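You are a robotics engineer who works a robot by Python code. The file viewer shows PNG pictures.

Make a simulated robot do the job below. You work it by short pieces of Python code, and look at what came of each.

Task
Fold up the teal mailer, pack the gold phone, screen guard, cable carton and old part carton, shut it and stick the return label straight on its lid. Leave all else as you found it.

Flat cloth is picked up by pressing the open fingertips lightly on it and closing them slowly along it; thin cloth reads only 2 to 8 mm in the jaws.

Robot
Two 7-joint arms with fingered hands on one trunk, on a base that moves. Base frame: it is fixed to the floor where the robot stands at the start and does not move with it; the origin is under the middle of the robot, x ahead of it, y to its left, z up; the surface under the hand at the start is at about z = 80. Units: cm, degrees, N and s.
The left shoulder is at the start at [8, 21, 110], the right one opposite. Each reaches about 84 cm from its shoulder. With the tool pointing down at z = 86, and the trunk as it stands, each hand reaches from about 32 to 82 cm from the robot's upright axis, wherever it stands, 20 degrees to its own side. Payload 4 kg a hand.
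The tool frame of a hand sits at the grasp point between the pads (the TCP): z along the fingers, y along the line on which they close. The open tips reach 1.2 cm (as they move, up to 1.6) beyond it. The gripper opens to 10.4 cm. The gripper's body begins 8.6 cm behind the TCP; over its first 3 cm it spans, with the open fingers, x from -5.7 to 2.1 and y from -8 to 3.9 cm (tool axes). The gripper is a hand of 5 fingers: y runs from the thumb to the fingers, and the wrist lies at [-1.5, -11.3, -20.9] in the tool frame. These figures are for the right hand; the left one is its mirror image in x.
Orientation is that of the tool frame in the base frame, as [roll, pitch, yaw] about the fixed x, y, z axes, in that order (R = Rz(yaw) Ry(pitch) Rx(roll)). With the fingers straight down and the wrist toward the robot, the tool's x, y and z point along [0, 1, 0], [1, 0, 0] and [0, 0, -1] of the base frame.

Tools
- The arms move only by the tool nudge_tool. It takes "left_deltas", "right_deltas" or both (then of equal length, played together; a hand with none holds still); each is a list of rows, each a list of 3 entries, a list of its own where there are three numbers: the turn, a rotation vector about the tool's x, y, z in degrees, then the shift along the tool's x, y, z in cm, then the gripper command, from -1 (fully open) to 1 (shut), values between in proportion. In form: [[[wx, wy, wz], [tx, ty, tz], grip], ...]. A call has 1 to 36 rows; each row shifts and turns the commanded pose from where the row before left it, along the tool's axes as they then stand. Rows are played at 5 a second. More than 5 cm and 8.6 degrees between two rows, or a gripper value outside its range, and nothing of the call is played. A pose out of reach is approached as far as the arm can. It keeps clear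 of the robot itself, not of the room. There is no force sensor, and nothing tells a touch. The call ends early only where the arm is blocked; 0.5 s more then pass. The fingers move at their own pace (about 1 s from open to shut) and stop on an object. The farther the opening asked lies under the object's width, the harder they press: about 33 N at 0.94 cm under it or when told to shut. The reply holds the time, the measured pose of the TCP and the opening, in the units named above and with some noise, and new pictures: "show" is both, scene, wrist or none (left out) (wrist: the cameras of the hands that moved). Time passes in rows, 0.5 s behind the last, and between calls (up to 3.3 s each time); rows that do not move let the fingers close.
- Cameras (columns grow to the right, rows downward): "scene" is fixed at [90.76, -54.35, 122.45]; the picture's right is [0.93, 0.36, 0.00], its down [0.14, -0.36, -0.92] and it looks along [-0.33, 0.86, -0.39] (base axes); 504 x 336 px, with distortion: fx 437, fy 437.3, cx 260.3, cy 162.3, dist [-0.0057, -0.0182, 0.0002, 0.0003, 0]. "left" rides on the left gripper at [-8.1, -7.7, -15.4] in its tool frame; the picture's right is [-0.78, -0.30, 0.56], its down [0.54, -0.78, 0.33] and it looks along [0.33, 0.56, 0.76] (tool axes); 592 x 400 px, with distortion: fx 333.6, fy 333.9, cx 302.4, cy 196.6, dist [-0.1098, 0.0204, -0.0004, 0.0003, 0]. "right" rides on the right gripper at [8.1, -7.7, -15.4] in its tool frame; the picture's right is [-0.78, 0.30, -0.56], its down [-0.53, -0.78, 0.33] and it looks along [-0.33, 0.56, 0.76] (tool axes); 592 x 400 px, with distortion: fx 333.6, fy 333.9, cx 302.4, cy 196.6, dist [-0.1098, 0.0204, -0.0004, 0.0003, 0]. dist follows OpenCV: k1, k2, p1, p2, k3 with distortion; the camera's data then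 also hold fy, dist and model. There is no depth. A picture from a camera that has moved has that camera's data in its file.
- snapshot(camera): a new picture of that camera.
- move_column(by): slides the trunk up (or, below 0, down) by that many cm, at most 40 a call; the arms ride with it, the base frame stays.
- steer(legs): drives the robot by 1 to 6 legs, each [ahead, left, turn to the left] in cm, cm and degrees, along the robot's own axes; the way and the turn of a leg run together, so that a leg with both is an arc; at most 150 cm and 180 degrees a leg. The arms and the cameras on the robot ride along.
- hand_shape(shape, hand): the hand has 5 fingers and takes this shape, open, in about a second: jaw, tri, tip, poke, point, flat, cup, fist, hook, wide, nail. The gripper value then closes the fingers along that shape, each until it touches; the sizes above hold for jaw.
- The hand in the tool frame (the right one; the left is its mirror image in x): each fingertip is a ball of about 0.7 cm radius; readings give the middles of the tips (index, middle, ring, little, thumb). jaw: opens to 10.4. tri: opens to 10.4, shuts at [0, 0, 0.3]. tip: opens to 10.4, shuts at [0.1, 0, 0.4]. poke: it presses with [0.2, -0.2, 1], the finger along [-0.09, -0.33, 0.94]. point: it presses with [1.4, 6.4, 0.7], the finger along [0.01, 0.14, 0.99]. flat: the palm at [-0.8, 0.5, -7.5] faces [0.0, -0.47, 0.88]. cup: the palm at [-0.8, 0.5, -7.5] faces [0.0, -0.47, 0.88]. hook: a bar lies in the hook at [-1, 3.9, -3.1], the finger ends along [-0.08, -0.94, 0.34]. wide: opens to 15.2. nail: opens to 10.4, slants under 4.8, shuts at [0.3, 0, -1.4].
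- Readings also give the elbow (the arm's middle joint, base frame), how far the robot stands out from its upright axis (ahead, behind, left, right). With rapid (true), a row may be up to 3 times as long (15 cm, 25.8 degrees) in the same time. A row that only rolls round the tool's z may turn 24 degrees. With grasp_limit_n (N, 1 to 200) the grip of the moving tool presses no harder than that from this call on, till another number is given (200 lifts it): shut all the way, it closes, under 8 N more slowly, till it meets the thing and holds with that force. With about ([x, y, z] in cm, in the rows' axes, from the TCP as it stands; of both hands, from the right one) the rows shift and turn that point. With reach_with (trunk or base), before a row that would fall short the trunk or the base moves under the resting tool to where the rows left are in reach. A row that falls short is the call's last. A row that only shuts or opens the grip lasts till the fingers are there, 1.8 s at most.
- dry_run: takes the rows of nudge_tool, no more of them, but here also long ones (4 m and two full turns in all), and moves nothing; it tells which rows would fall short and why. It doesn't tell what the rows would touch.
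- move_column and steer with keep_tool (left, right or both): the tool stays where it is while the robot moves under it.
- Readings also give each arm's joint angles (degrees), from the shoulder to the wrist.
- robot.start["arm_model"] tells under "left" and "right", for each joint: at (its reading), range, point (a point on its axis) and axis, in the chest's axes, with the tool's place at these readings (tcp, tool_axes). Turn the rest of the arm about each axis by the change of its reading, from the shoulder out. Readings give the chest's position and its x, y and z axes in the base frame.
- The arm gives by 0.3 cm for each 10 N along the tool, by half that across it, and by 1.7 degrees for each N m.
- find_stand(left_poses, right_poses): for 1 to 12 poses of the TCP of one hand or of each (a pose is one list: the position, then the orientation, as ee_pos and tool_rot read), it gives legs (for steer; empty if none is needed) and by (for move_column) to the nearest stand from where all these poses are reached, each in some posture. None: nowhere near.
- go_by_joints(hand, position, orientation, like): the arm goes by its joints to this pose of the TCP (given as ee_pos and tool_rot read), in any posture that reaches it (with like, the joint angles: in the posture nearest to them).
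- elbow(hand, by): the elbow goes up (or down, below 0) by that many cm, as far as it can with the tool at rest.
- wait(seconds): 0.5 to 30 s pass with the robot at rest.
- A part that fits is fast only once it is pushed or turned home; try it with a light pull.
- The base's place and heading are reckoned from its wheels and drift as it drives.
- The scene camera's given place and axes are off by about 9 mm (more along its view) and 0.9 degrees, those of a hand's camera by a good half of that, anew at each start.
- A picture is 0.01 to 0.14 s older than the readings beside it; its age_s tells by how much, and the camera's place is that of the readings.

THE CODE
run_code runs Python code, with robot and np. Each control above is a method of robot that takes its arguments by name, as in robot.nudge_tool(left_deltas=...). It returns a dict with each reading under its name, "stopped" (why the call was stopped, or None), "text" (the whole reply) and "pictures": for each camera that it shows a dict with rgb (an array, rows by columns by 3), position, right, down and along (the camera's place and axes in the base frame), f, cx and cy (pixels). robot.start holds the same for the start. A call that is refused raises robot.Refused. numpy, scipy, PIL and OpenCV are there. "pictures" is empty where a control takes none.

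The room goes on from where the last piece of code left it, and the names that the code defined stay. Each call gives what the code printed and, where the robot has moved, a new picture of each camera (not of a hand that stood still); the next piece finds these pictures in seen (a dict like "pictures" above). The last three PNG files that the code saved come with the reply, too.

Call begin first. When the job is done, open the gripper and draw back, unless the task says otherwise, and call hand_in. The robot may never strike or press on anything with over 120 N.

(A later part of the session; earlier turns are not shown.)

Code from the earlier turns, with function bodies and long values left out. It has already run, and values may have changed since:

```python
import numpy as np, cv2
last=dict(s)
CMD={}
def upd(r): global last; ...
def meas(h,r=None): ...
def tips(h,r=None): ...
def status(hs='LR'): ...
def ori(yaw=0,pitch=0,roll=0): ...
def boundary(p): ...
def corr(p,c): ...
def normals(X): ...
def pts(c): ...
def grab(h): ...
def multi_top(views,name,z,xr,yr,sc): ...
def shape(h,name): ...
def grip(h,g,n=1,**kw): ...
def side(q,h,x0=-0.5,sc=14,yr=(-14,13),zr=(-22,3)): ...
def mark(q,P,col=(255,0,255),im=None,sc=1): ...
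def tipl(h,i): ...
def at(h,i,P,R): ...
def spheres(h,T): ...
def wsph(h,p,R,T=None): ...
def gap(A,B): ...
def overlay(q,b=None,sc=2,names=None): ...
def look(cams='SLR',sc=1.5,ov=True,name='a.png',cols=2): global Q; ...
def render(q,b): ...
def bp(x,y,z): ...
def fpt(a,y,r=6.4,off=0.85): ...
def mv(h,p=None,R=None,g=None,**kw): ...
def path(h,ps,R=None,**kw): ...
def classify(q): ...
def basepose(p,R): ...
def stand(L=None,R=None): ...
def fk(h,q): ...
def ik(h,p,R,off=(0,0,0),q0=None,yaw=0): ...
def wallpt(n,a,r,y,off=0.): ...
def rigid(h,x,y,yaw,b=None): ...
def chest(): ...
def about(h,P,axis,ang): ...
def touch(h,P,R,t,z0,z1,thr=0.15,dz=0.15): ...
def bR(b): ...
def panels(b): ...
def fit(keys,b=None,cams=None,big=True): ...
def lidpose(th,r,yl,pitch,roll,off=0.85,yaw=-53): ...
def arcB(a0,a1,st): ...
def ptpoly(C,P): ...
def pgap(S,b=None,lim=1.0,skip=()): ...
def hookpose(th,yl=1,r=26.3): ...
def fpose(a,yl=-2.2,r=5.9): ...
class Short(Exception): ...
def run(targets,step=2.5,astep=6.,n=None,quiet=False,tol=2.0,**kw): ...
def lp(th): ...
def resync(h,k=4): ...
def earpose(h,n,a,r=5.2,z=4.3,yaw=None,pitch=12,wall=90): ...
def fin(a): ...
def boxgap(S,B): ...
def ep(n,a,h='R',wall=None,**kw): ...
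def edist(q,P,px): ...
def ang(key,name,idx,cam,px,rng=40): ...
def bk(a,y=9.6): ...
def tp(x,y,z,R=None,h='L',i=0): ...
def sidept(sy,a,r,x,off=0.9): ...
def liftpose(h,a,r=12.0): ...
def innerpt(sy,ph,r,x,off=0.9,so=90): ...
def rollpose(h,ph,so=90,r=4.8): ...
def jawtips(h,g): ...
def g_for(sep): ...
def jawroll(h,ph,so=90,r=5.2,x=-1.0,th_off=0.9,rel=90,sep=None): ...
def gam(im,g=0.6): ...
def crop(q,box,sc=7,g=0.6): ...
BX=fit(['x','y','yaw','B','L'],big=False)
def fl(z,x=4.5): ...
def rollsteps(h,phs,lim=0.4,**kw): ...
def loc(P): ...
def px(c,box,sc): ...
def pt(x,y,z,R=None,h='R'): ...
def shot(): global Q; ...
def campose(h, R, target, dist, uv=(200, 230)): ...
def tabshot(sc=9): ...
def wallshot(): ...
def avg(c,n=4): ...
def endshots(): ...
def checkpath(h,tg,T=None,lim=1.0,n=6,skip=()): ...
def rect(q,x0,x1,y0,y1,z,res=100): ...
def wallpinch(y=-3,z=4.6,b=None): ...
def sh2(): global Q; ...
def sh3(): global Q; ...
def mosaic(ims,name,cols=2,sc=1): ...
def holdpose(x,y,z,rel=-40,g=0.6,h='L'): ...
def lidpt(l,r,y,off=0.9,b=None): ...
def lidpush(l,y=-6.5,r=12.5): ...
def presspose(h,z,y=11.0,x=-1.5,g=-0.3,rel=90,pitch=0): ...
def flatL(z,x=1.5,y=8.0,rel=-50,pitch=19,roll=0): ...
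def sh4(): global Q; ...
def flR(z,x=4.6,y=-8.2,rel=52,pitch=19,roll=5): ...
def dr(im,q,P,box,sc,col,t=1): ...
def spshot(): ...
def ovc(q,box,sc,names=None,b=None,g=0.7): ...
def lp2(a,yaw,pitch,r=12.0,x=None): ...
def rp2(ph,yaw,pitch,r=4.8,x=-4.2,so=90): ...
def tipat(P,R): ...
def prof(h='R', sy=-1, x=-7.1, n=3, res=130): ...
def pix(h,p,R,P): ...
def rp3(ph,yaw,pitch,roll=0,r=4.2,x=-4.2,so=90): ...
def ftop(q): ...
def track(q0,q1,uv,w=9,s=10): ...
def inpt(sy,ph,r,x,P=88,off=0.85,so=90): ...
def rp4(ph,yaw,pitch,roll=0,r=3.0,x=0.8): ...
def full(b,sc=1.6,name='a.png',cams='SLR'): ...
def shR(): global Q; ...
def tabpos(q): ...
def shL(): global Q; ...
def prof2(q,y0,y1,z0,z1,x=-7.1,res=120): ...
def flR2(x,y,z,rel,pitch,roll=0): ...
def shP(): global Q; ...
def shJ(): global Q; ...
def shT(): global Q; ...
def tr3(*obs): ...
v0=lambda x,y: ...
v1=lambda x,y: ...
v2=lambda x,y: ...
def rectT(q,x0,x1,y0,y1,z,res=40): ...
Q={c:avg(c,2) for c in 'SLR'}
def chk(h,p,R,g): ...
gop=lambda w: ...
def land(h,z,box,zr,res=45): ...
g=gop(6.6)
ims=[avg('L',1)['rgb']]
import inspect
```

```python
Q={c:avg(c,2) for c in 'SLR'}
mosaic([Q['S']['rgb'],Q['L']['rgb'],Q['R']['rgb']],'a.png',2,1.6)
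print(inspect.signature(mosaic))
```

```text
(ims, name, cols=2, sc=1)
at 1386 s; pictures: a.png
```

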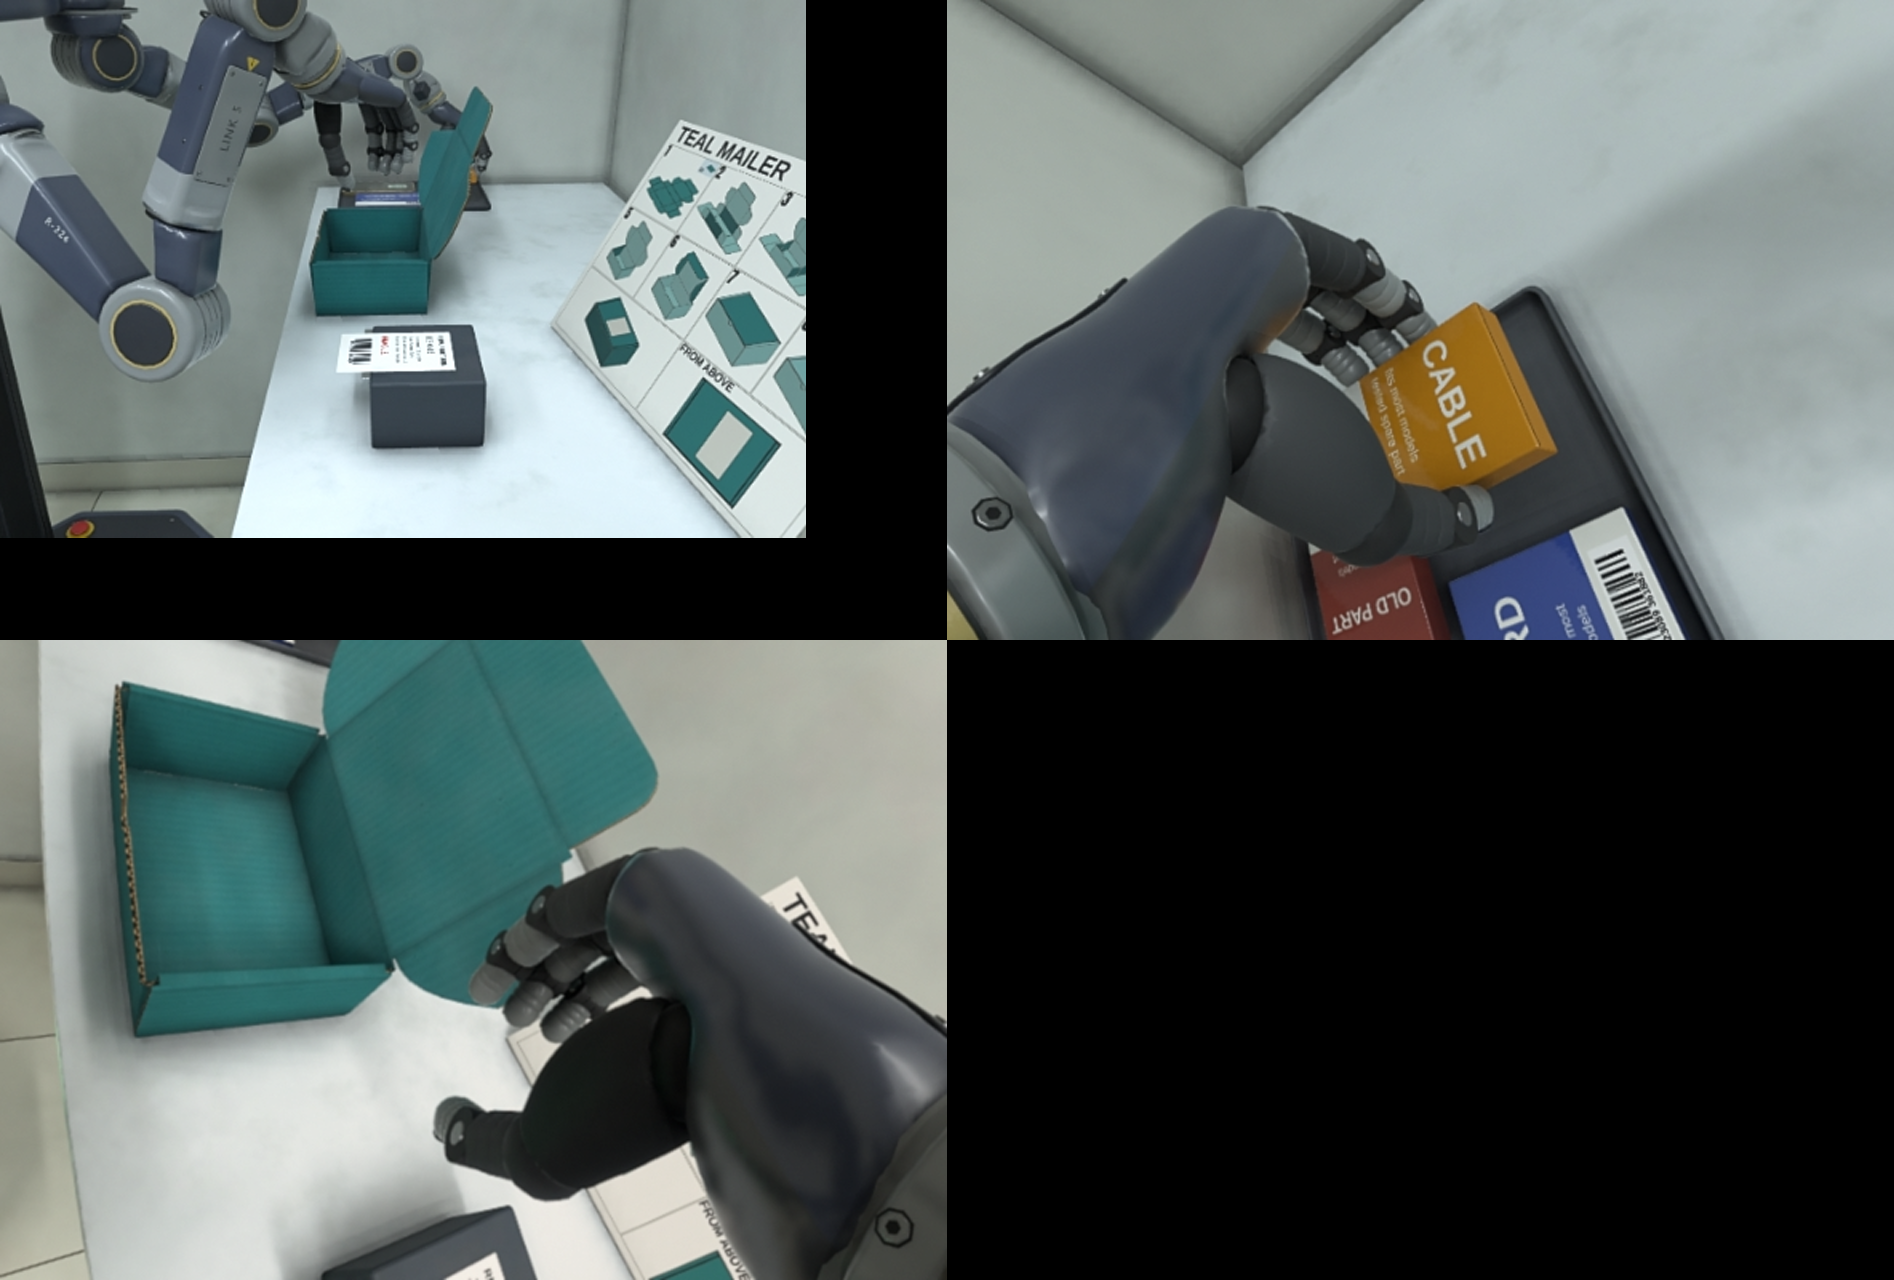

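```python
for p,R in [((77,34.8,81.4),ori(1,0)),((77,34.8,81.4),ori(10,0)),((77,34.8,81.4),ori(1,0,-10)),((65.5,34.5,81.4),ori(0,0,15)),((65.5,34.5,81.4),ori(0,0,0)),((53,31,81.4),ori(0,0))]:
    print(p,chk('L',np.array(p),R,0.0))
```

```text
(77, 34.8, 81.4) ('ymax 40.7 wr', {'DL': (-0.4, 'cam')}, (0.0, [41, 58, -50, 59, 40, -65, 3], [37.0, 38.0, 95.0], [66.0, 36.0, 102.0]), [[80.3, 34.2, 81.0], [80.2, 36.0, 81.1], [80.4, 37.8, 81.3], [80.5, 39.2, 82.5], [73.7, 34.7, 81.1]])
(77, 34.8, 81.4) ('ymax 40.9 lt2', {'DL': (0.0, 'cam')}, (0.0, [39, 57, -50, 61, 32, -66, 15], [37.0, 38.0, 94.0], [66.0, 34.0, 102.0]), [[80.3, 34.7, 81.0], [80.0, 36.4, 81.1], [79.9, 38.2, 81.3], [79.8, 39.7, 82.5], [73.7, 34.2, 81.1]])
(77, 34.8, 81.4) ('ymax 44.3 wr', {}, (0.0, [41, 58, -45, 54, 50, -64, -2], [36.0, 38.0, 95.0], [66.0, 40.0, 102.0]), [[80.3, 34.1, 81.1], [80.2, 35.9, 80.9], [80.4, 37.7, 80.8], [80.5, 39.3, 81.8], [73.7, 34.7, 81.1]])
(65.5, 34.5, 81.4) ('ymax 39.1 lt5', {}, (0.0, [56, 43, -60, 94, 19, -79, 7], [28.0, 38.0, 89.0], [54.0, 31.0, 102.0]), [[68.8, 34.0, 80.8], [68.8, 35.6, 81.4], [68.9, 37.3, 82.0], [69.1, 38.4, 83.6], [62.2, 34.6, 81.1]])
(65.5, 34.5, 81.4) ('ymax 40.6 wr', {}, (0.0, [59, 42, -53, 90, 35, -77, 3], [27.0, 38.0, 89.0], [54.0, 36.0, 102.0]), [[68.8, 33.8, 81.0], [68.8, 35.6, 81.1], [68.9, 37.4, 81.3], [69.1, 38.8, 82.5], [62.2, 34.5, 81.1]])
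(53, 31, 81.4) ('ymax 37.1 wr', {}, (0.0, [68, 15, -46, 118, 22, -92, -11], [20.0, 28.0, 82.0], [42.0, 32.0, 102.0]), [[56.2, 30.4, 81.0], [56.3, 32.1, 81.1], [56.4, 33.9, 81.3], [56.6, 35.3, 82.5], [49.6, 31.0, 81.1]])
at 1386 s; pictures: none, as the robot has not moved
```

```python
for p,R in [((77,34.3,81.4),ori(20,0)),((77,34.3,81.4),ori(30,0)),((74,34.8,81.4),ori(10,0)),((73,35.2,81.4),ori(0,0)),((72,35.2,81.4),ori(0,0)),((61,34.5,81.4),ori(0,0,15))]:
    print(p,chk('L',np.array(p),R,0.0)[:3])
print(np.round(panels(BX)['DL'],1))
```

```text
(77, 34.3, 81.4) ('ymax 40.9 lt2', {'DL': (1.0, 'cam')}, (0.0, [37, 57, -50, 62, 24, -70, 29], [37.0, 37.0, 94.0], [66.0, 32.0, 102.0]))
(77, 34.3, 81.4) ('ymax 41.3 lt2', {'DL': (2.0, 'wr')}, (0.0, [34, 57, -50, 61, 18, -74, 41], [38.0, 36.0, 94.0], [66.0, 30.0, 102.0]))
(74, 34.8, 81.4) ('ymax 40.9 lt2', {'DL': (-1.9, 'cam')}, (0.0, [44, 53, -50, 70, 30, -70, 16], [34.0, 38.0, 93.0], [63.0, 34.0, 102.0]))
(73, 35.2, 81.4) ('ymax 41.3 wr', {'DL': (0.6, 'cam')}, (0.0, [47, 53, -51, 70, 39, -69, 2], [33.0, 39.0, 93.0], [62.0, 37.0, 102.0]))
(72, 35.2, 81.4) ('ymax 41.3 wr', {'DL': (1.3, 'cam')}, (0.0, [49, 52, -51, 73, 38, -70, 2], [32.0, 39.0, 92.0], [61.0, 37.0, 102.0]))
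(61, 34.5, 81.4) ('ymax 39.1 lt5', {}, (0.0, [64, 36, -62, 104, 17, -82, 3], [24.0, 37.0, 87.0], [50.0, 31.0, 102.0]))
[[ 67.1  18.5  87.7]
 [ 66.6  20.4  88.6]
 [ 66.5  22.6  90.9]
 [ 66.9  24.5  94.3]
 [ 68.7  24.4  99.2]
 [ 71.7  18.4 100.4]]
at 1386 s; pictures: none, as the robot has not moved
```

```python
R=ori(0,0)
checkpath('L',[(np.array([72.5,35.2,85.5]),R),(np.array([72.5,35.2,81.45]),R)],lim=2)
run({'L':[(np.array([72.5,45,86.0]),R,None),(np.array([72.5,35.2,85.0]),R,None),(np.array([72.5,35.2,82.3]),R,None)]},step=1.5)
mv('L',np.array([72.5,35.2,81.45]),R,step=0.4)
Q['L']=avg('L',2); Q['S']=avg('S',2)
mosaic([Q['L']['rgb'],Q['S']['rgb']],'a.png',2,1.6)
```

```text
{} minz 84.4 disp 46.4 tray 1.0 other 33.4 (0.0, [48, 57, -50, 74, 41, -74, 4], [34.0, 40.0, 94.0], [61.0, 37.0, 106.0])
{'DL': (0.9, 'cam')} minz 80.3 disp 45.5 tray 0.6 other 33.5 (0.0, [48, 52, -51, 72, 39, -69, 2], [33.0, 39.0, 92.0], [61.0, 37.0, 102.0])
L pos [72.55 35.27 82.29] err [ 0.05  0.07 -0.01] aerr 0.2 open 5.02 j [49, 54, -52, 74, 39, -70, 4] elb [32. 40. 93.]
L pos [72.56 35.2  81.37] err [ 0.06 -0.   -0.08] aerr 0.2 open 5.02 j [49, 53, -52, 73, 39, -69, 3] elb [32. 39. 93.]
at 1389 s; pictures: scene, left, a.png
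```

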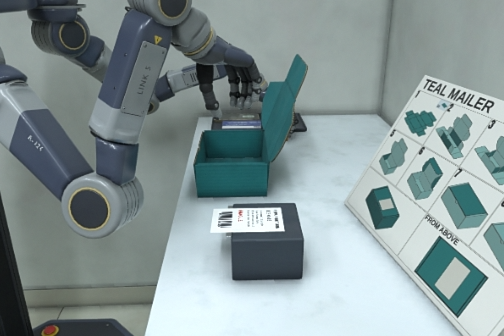

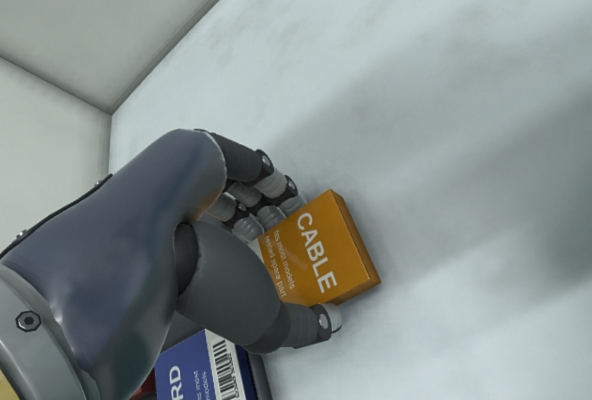

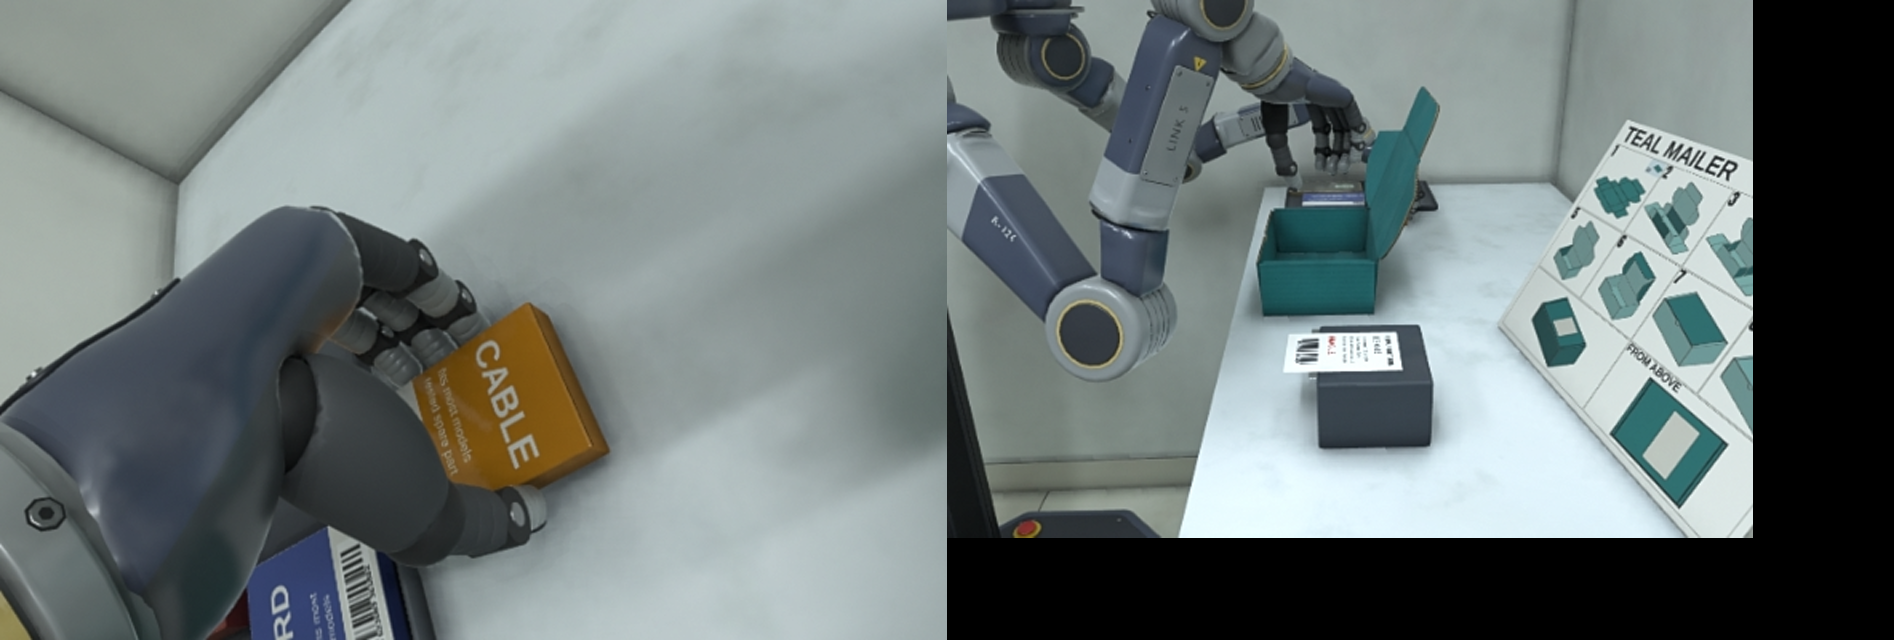

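```python
mv('L',np.array([72.5,35.2,81.35]),R,quiet=True)
grip('L',gop(7.5),n=4)
run({'L':[(np.array([72.5,35.6,85.5]),R,None),(np.array([72.5,44,87]),R,None)]},step=2)
R2=ori(0,0,15)
print(chk('L',np.array([73.5,53.3,85]),R2,gop(9.4)))
mv('L',np.array([73.5,52.8,85.5]),R2,gop(9.6))
im=land('L',0,(62,84,30,60),81.7,36)
mosaic([im,Q['L']['rgb']],'a.png',2,1)
```

```text
L pos [72.43 43.92 86.94] err [-0.07 -0.08 -0.06] aerr 0.2 open 7.5 j [53, 62, -46, 64, 48, -73, -9] elb [32. 42. 97.]
('ymax 57.8 lt5', {}, (0.0, [53, 65, -50, 51, 42, -62, -20], [34.0, 43.0, 98.0], [62.0, 49.0, 106.0]), [[78.5, 53.0, 84.5], [78.7, 54.4, 85.0], [78.3, 56.1, 85.5], [77.9, 57.1, 87.3], [68.3, 53.3, 84.8]])
L pos [73.36 52.86 85.56] err [-0.14  0.06  0.06] aerr 0.3 open 9.7 j [54, 65, -50, 55, 42, -64, -18] elb [32. 43. 98.]
at 1395 s; pictures: scene, left, a.png
```

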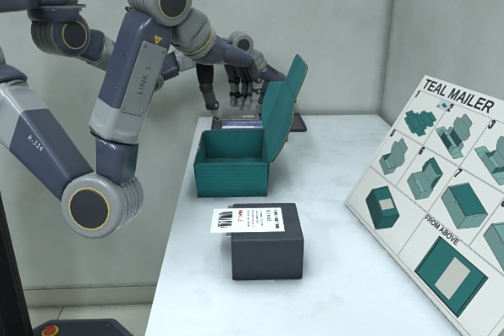

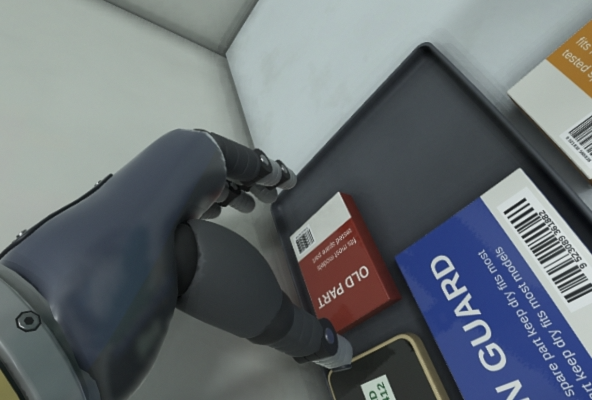

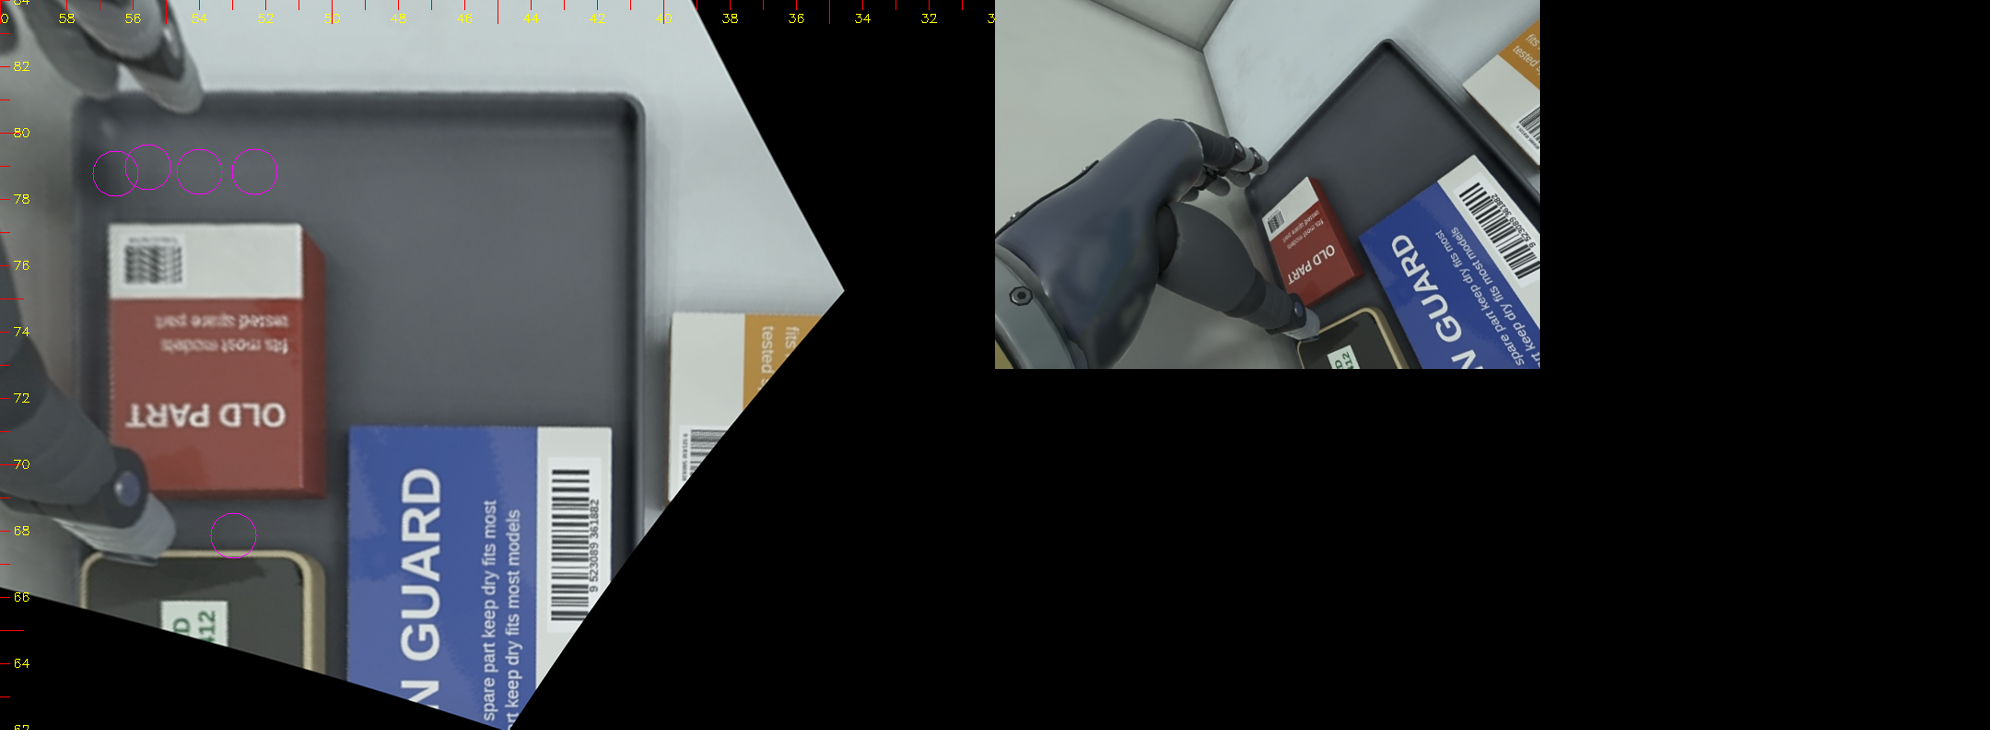

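```python
mv('L',np.array([73.85,53.35,83.3]),R2,gop(9.4),step=1)
im=land('L',0,(64,82,46,60),81.7,45)
print(np.round(tips('L'),2))
mosaic([im,Q['L']['rgb']],'a.png',2,1)
```

```text
L pos [73.72 53.34 83.29] err [-0.13 -0.01 -0.01] aerr 0.2 open 9.67 j [53, 64, -50, 52, 41, -60, -20] elb [32. 43. 97.]
[[79.18 52.8  82.74]
 [79.07 54.46 83.2 ]
 [79.22 56.06 84.03]
 [79.14 57.04 86.14]
 [68.31 53.45 82.97]]
at 1396 s; pictures: scene, left, a.png
```

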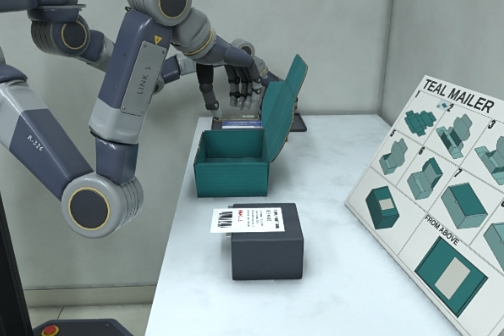

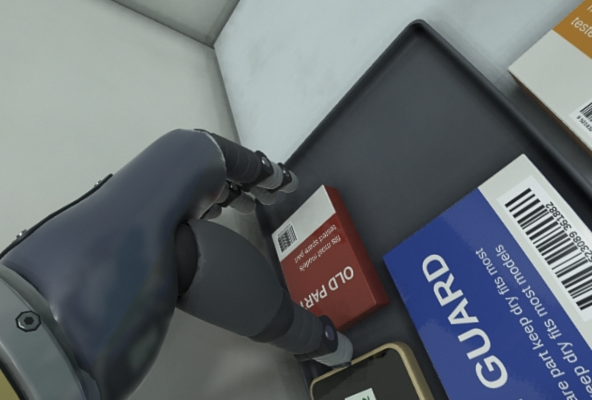

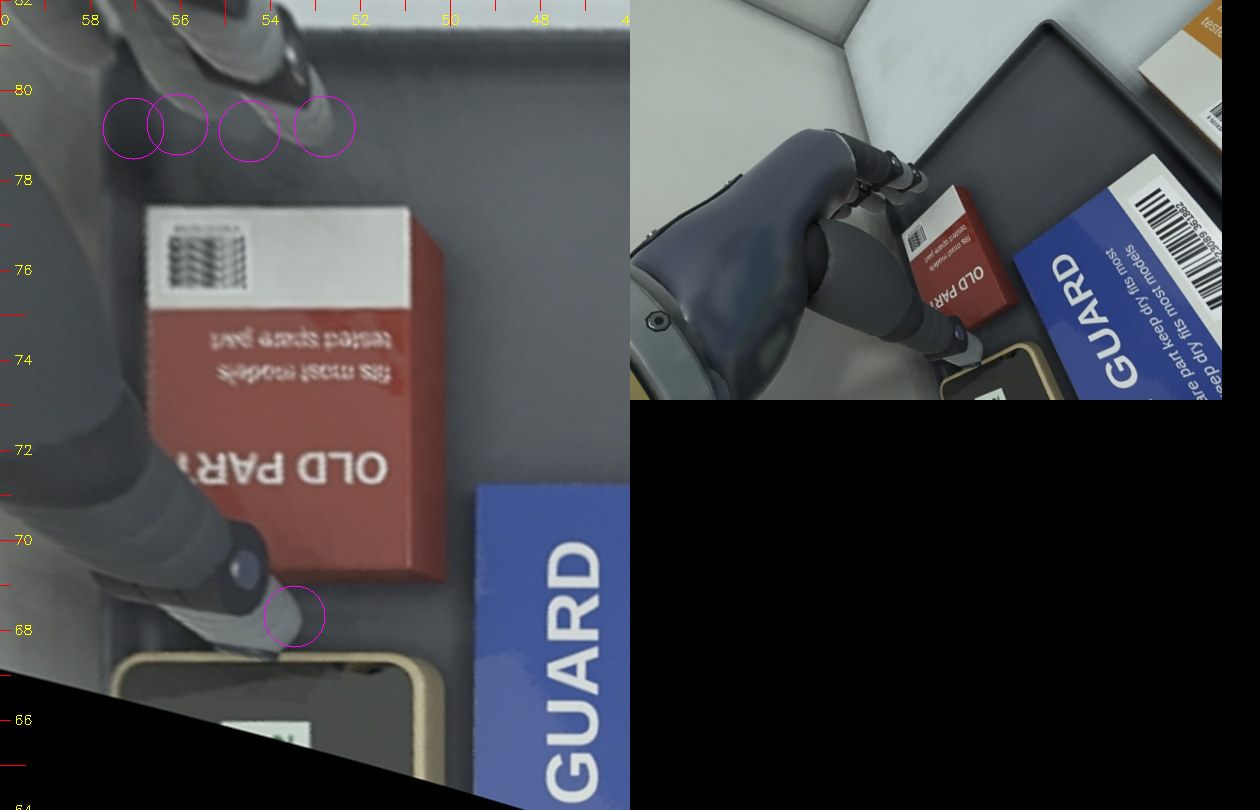

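```python
mv('L',np.array([73.85,53.35,81.65]),R2,step=0.5)
grip('L',1,n=6,grasp_limit_n=10)
status('L'); print(np.round(tips('L'),2))
mv('L',np.array([73.85,53.2,84.5]),R2,step=0.7)
Q['L']=avg('L',2); mosaic([Q['L']['rgb']],'a.png',1,1.6)
```

```text
L pos [73.94 53.2  82.12] err [ 0.09 -0.15  0.47] aerr 0.2 open 9.53 j [52, 63, -50, 50, 41, -59, -20] elb [32. 43. 97.]
L pos [73.89 53.28 81.7 ] err [ 0.04 -0.07  0.05] aerr 0.4 open 7.73 j [53, 62, -50, 51, 41, -58, -20] elb [32. 42. 97.]
[[77.98 52.73 81.21]
 [78.08 54.38 81.58]
 [77.62 55.88 82.38]
 [77.85 57.18 83.92]
 [69.3  53.54 81.3 ]]
L pos [73.63 53.14 84.65] err [-0.22 -0.06  0.15] aerr 0.3 open 7.72 j [53, 64, -49, 53, 41, -62, -19] elb [33. 43. 98.]
at 1402 s; pictures: scene, left, a.png
```

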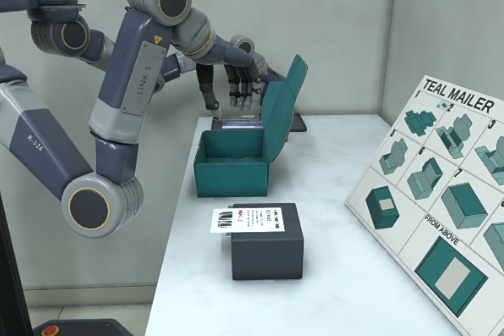

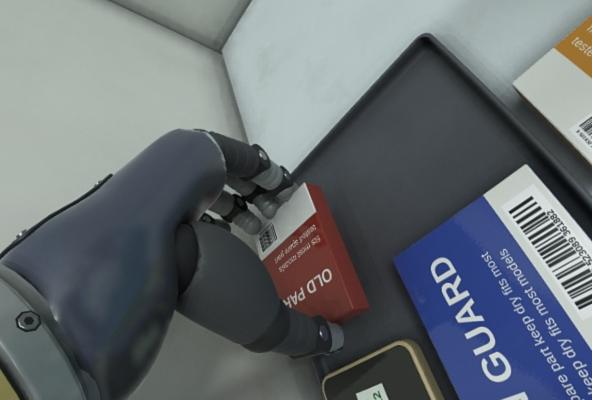

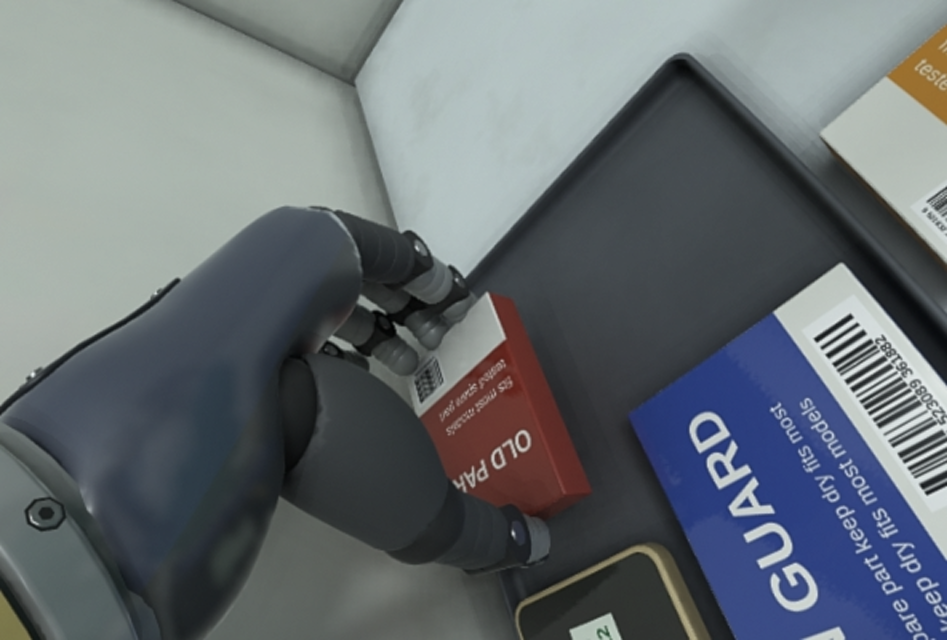

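```python
print(np.round(tips('L'),2))
run({'L':[(np.array([72.5,48,85.0]),R2,None),(np.array([66,41,85.0]),R2,None),(np.array([62.8,35,84.5]),R2,None)]},step=1.2)
Q['L']=avg('L',2); a=Q['L']['rgb']
mv('L',np.array([62.8,35,82.4]),R2,step=0.6)
Q['L']=avg('L',2); mosaic([a,Q['L']['rgb']],'a.png',2,1.6)
```

```text
[[77.72 52.6  84.15]
 [77.7  54.37 84.52]
 [77.36 55.74 85.33]
 [77.59 57.04 86.87]
 [69.04 53.4  84.26]]
L pos [62.85 34.88 84.46] err [ 0.05 -0.12 -0.04] aerr 0.3 open 7.49 j [62, 45, -62, 103, 22, -84, 8] elb [26. 40. 90.]
L pos [63.02 34.83 82.4 ] err [ 0.22 -0.17  0.  ] aerr 0.3 open 7.45 j [63, 42, -64, 101, 20, -81, 7] elb [25. 39. 89.]
at 1407 s; pictures: scene, left, a.png
```

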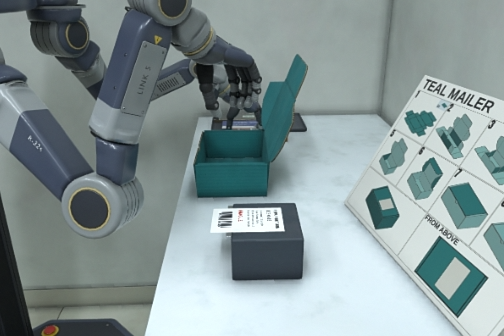

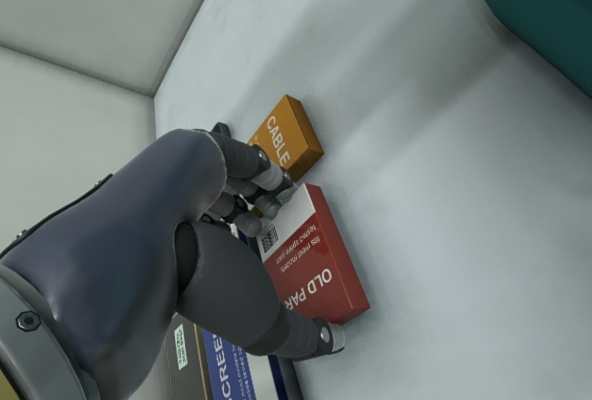

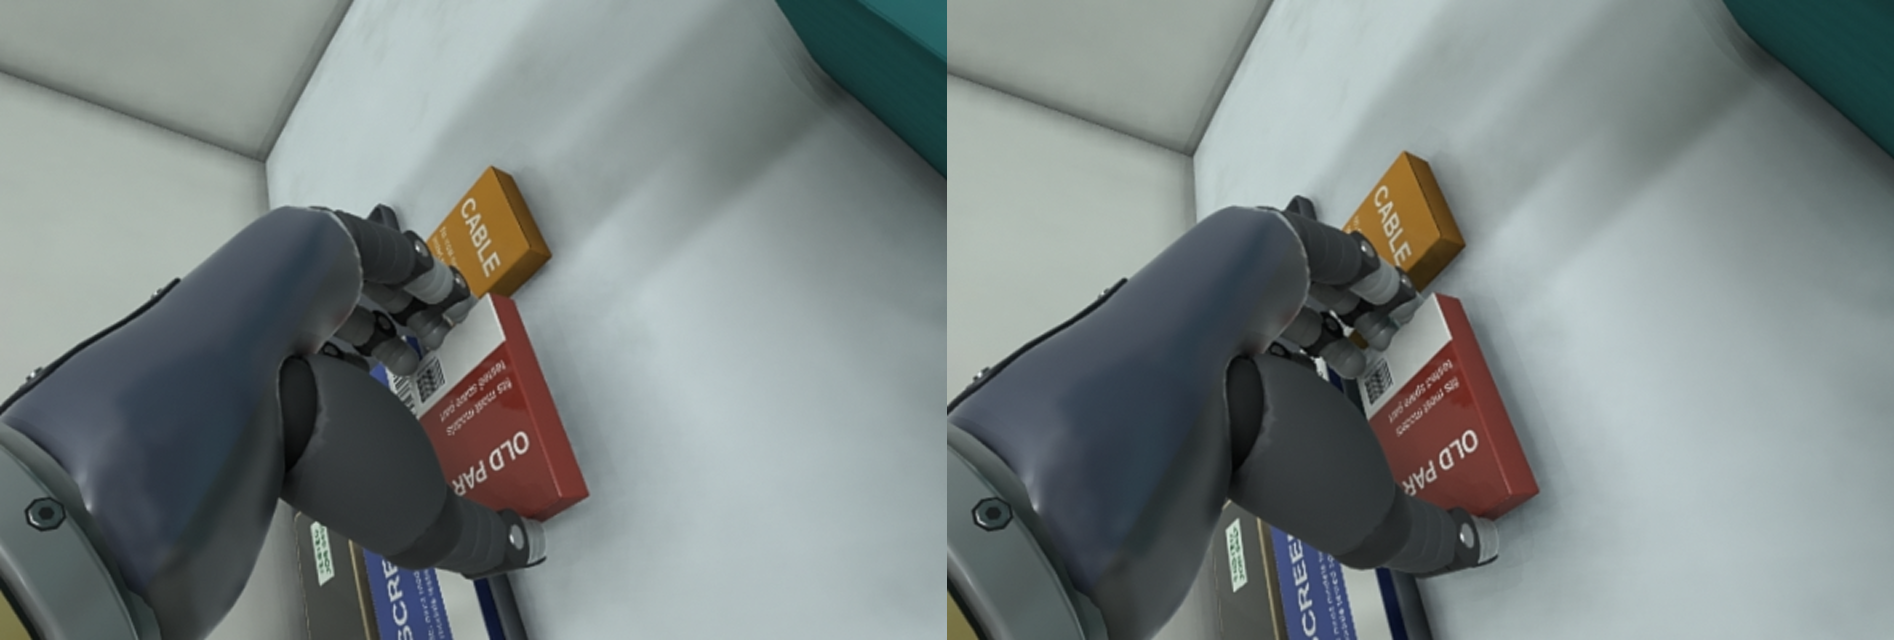

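```python
mv('L',np.array([62.6,35,81.45]),R2,step=0.4)
grip('L',gop(9.2),n=4)
mv('L',np.array([62.6,35,86]),R2,step=1)
a=land('L',0,(52,80,24,44),81.6,36)
run({'L':[(np.array([66,47,90]),ori(0,0,0),None)]})
b=land('L',0,(48,84,28,60),81.0,28)
mosaic([a,b],'a.png',2,1)
```

```text
L pos [62.55 34.82 81.41] err [-0.05 -0.18 -0.04] aerr 0.3 open 7.29 j [64, 40, -65, 101, 19, -80, 7] elb [24. 38. 89.]
L pos [62.62 34.82 86.03] err [ 0.02 -0.18  0.03] aerr 0.3 open 9.19 j [61, 47, -61, 103, 24, -86, 8] elb [26. 40. 91.]
L pos [65.98 46.81 89.9 ] err [-0.02 -0.19 -0.1 ] aerr 0.1 open 9.19 j [63, 60, -44, 76, 51, -82, -11] elb [28. 44. 96.]
at 1413 s; pictures: scene, left, a.png
```

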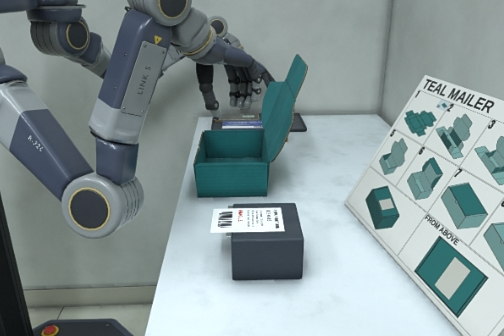

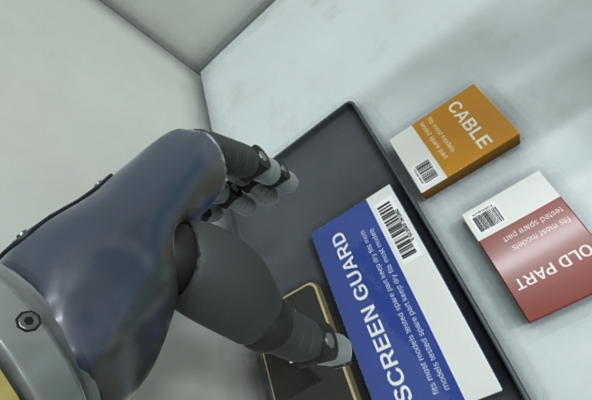

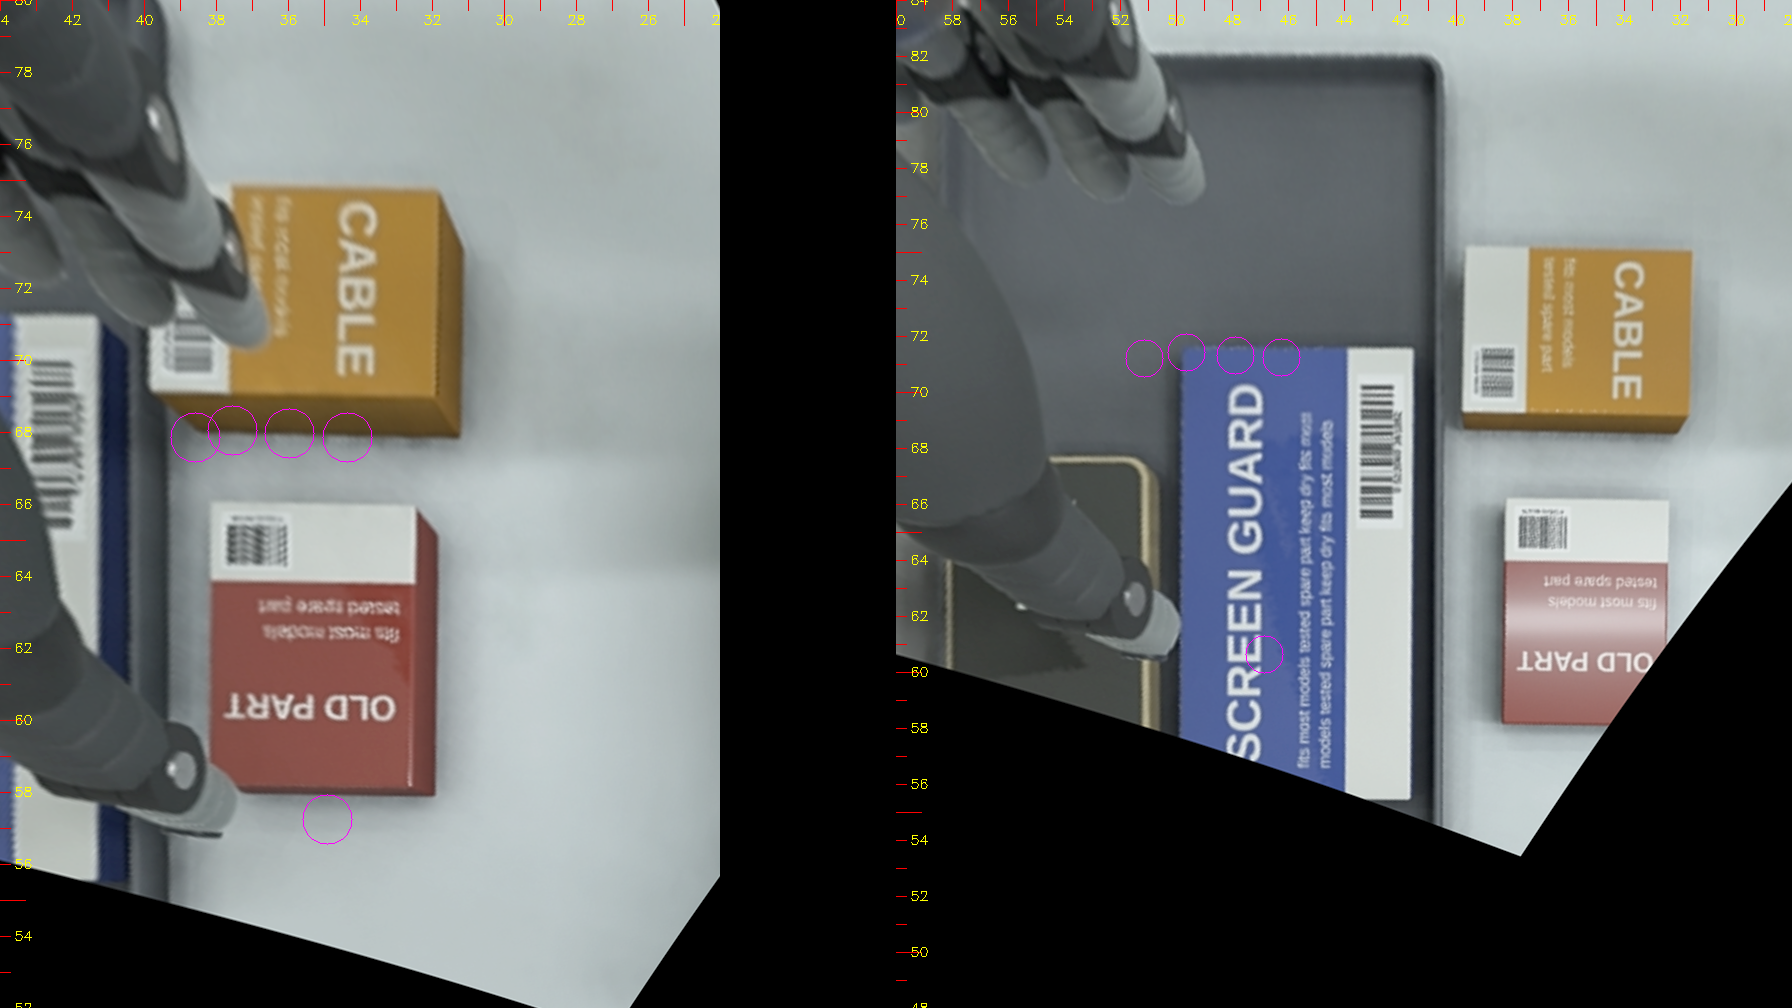

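```python
R=ori(0,0)
run({'L':[(np.array([63.3,45.2,83.2]),R,gop(6.5))]})
grip('L',gop(6.5),n=2)
def descend(h,p,R,z0,z1,dz=0.12,thr=0.12):
    z=z0; e0=None
    while z>z1:
        mv(h,np.array([p[0],p[1],z]),R,quiet=True)
        m=meas(h)[0][2]; t=tips(h)[:,2]
        e=m-z
        print('%.2f meas %.2f e %.2f'%(z,m,e),np.round(t,2))
        if e0 is None: e0=e
        if e-e0>thr: break
        z-=dz
descend('L',(63.3,45.2),R,82.7,81.7,0.15,0.15)
```

```text
L pos [63.44 45.08 83.04] err [ 0.14 -0.12 -0.16] aerr 0.2 open 7.04 j [68, 48, -49, 83, 46, -77, -12] elb [24. 41. 91.]
82.70 meas 82.64 e -0.06 [82.25 82.18 82.62 83.95 82.4 ]
82.55 meas 82.63 e 0.08 [82.25 82.28 82.61 83.95 82.39]
82.40 meas 82.61 e 0.21 [82.24 82.26 82.6  83.93 82.36]
at 1417 s; pictures: scene, left
```

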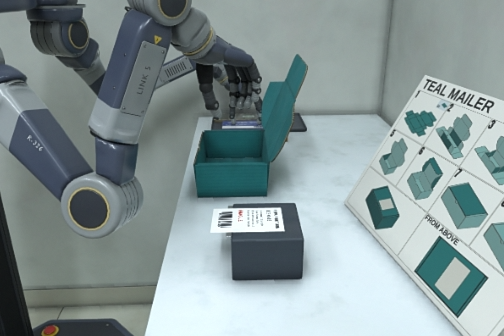

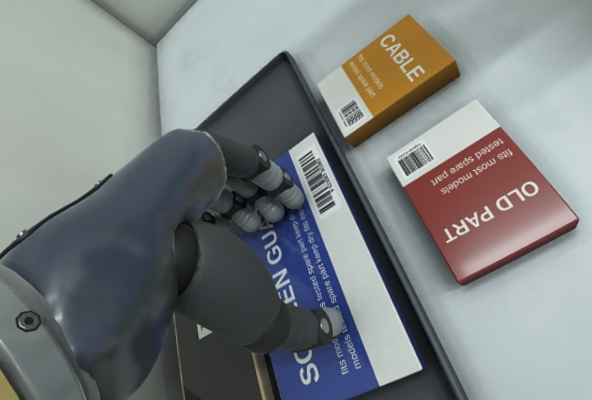

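```python
a=land('L',0,(50,84,36,58),81.2,28)
mv('L',np.array([66.3,45.9,82.42]),R,step=0.4)
b=land('L',0,(50,84,36,58),81.2,28)
mosaic([a,b],'a.png',2,1)
```

```text
L pos [66.3  45.9  82.53] err [ 0.   -0.    0.11] aerr 0.1 open 5.69 j [64, 51, -48, 75, 46, -73, -13] elb [26. 42. 92.]
at 1419 s; pictures: scene, left, a.png
```

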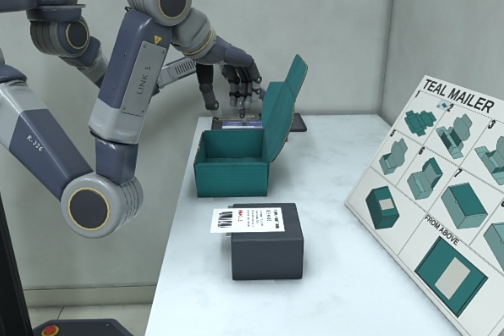

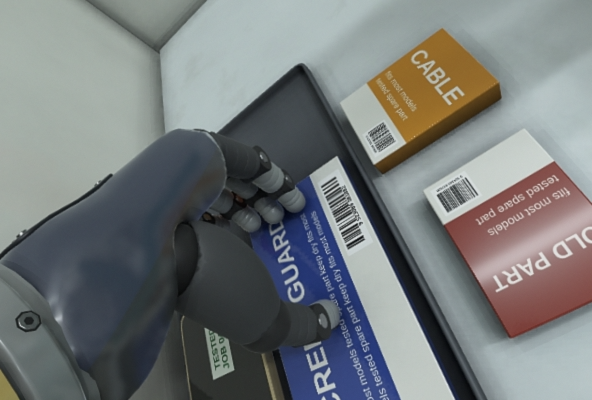

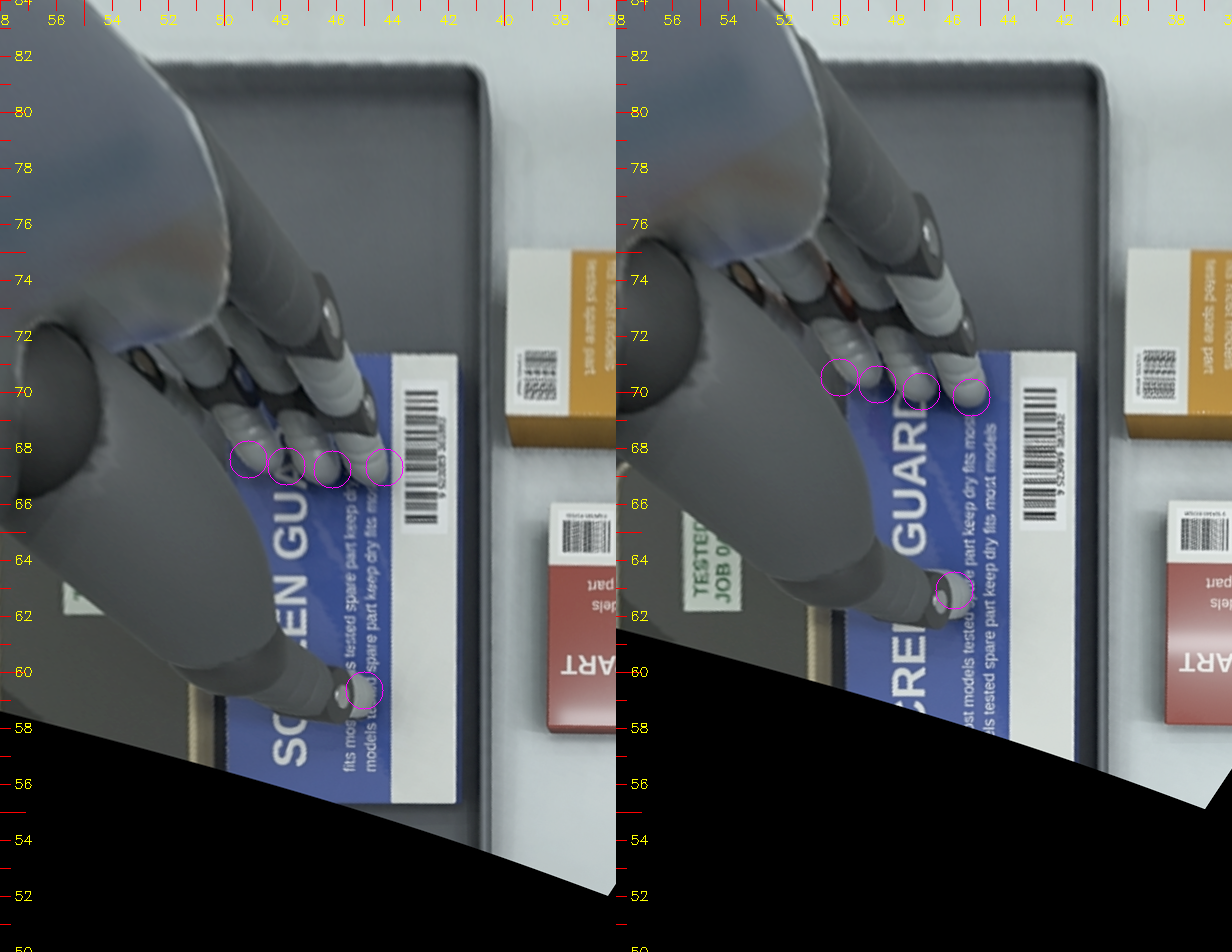

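```python
descend('L',(66.3,45.9),R,82.3,81.7,0.15,0.3)
status('L')
```

```text
82.30 meas 82.49 e 0.19 [82.12 82.16 82.47 83.81 82.26]
82.15 meas 82.40 e 0.25 [82.05 82.08 82.39 83.72 82.07]
82.00 meas 82.43 e 0.43 [82.07 82.16 82.42 83.75 82.05]
81.85 meas 82.44 e 0.59 [82.09 82.18 82.44 83.78 82.16]
L pos [66.28 45.95 82.44] err [-0.02  0.05  0.59] aerr 0.5 open 6.41 j [63, 51, -48, 75, 46, -73, -14] elb [26. 41. 92.]
at 1422 s; pictures: scene
```

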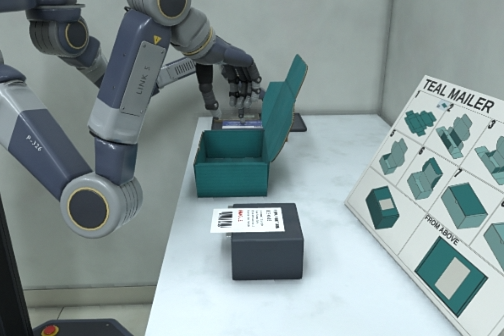

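```python
mv('L',np.array([66.3,45.9,82.15]),R,quiet=True)
mv('L',np.array([67.5,46.4,82.15]),R,step=0.3)
b=land('L',0,(50,84,36,58),81.2,28)
mosaic([a,b],'a.png',2,1)
```

```text
L pos [67.56 46.28 82.5 ] err [ 0.06 -0.12  0.35] aerr 0.8 open 6.2 j [62, 53, -47, 71, 47, -71, -14] elb [27. 42. 93.]
at 1423 s; pictures: scene, left, a.png
```

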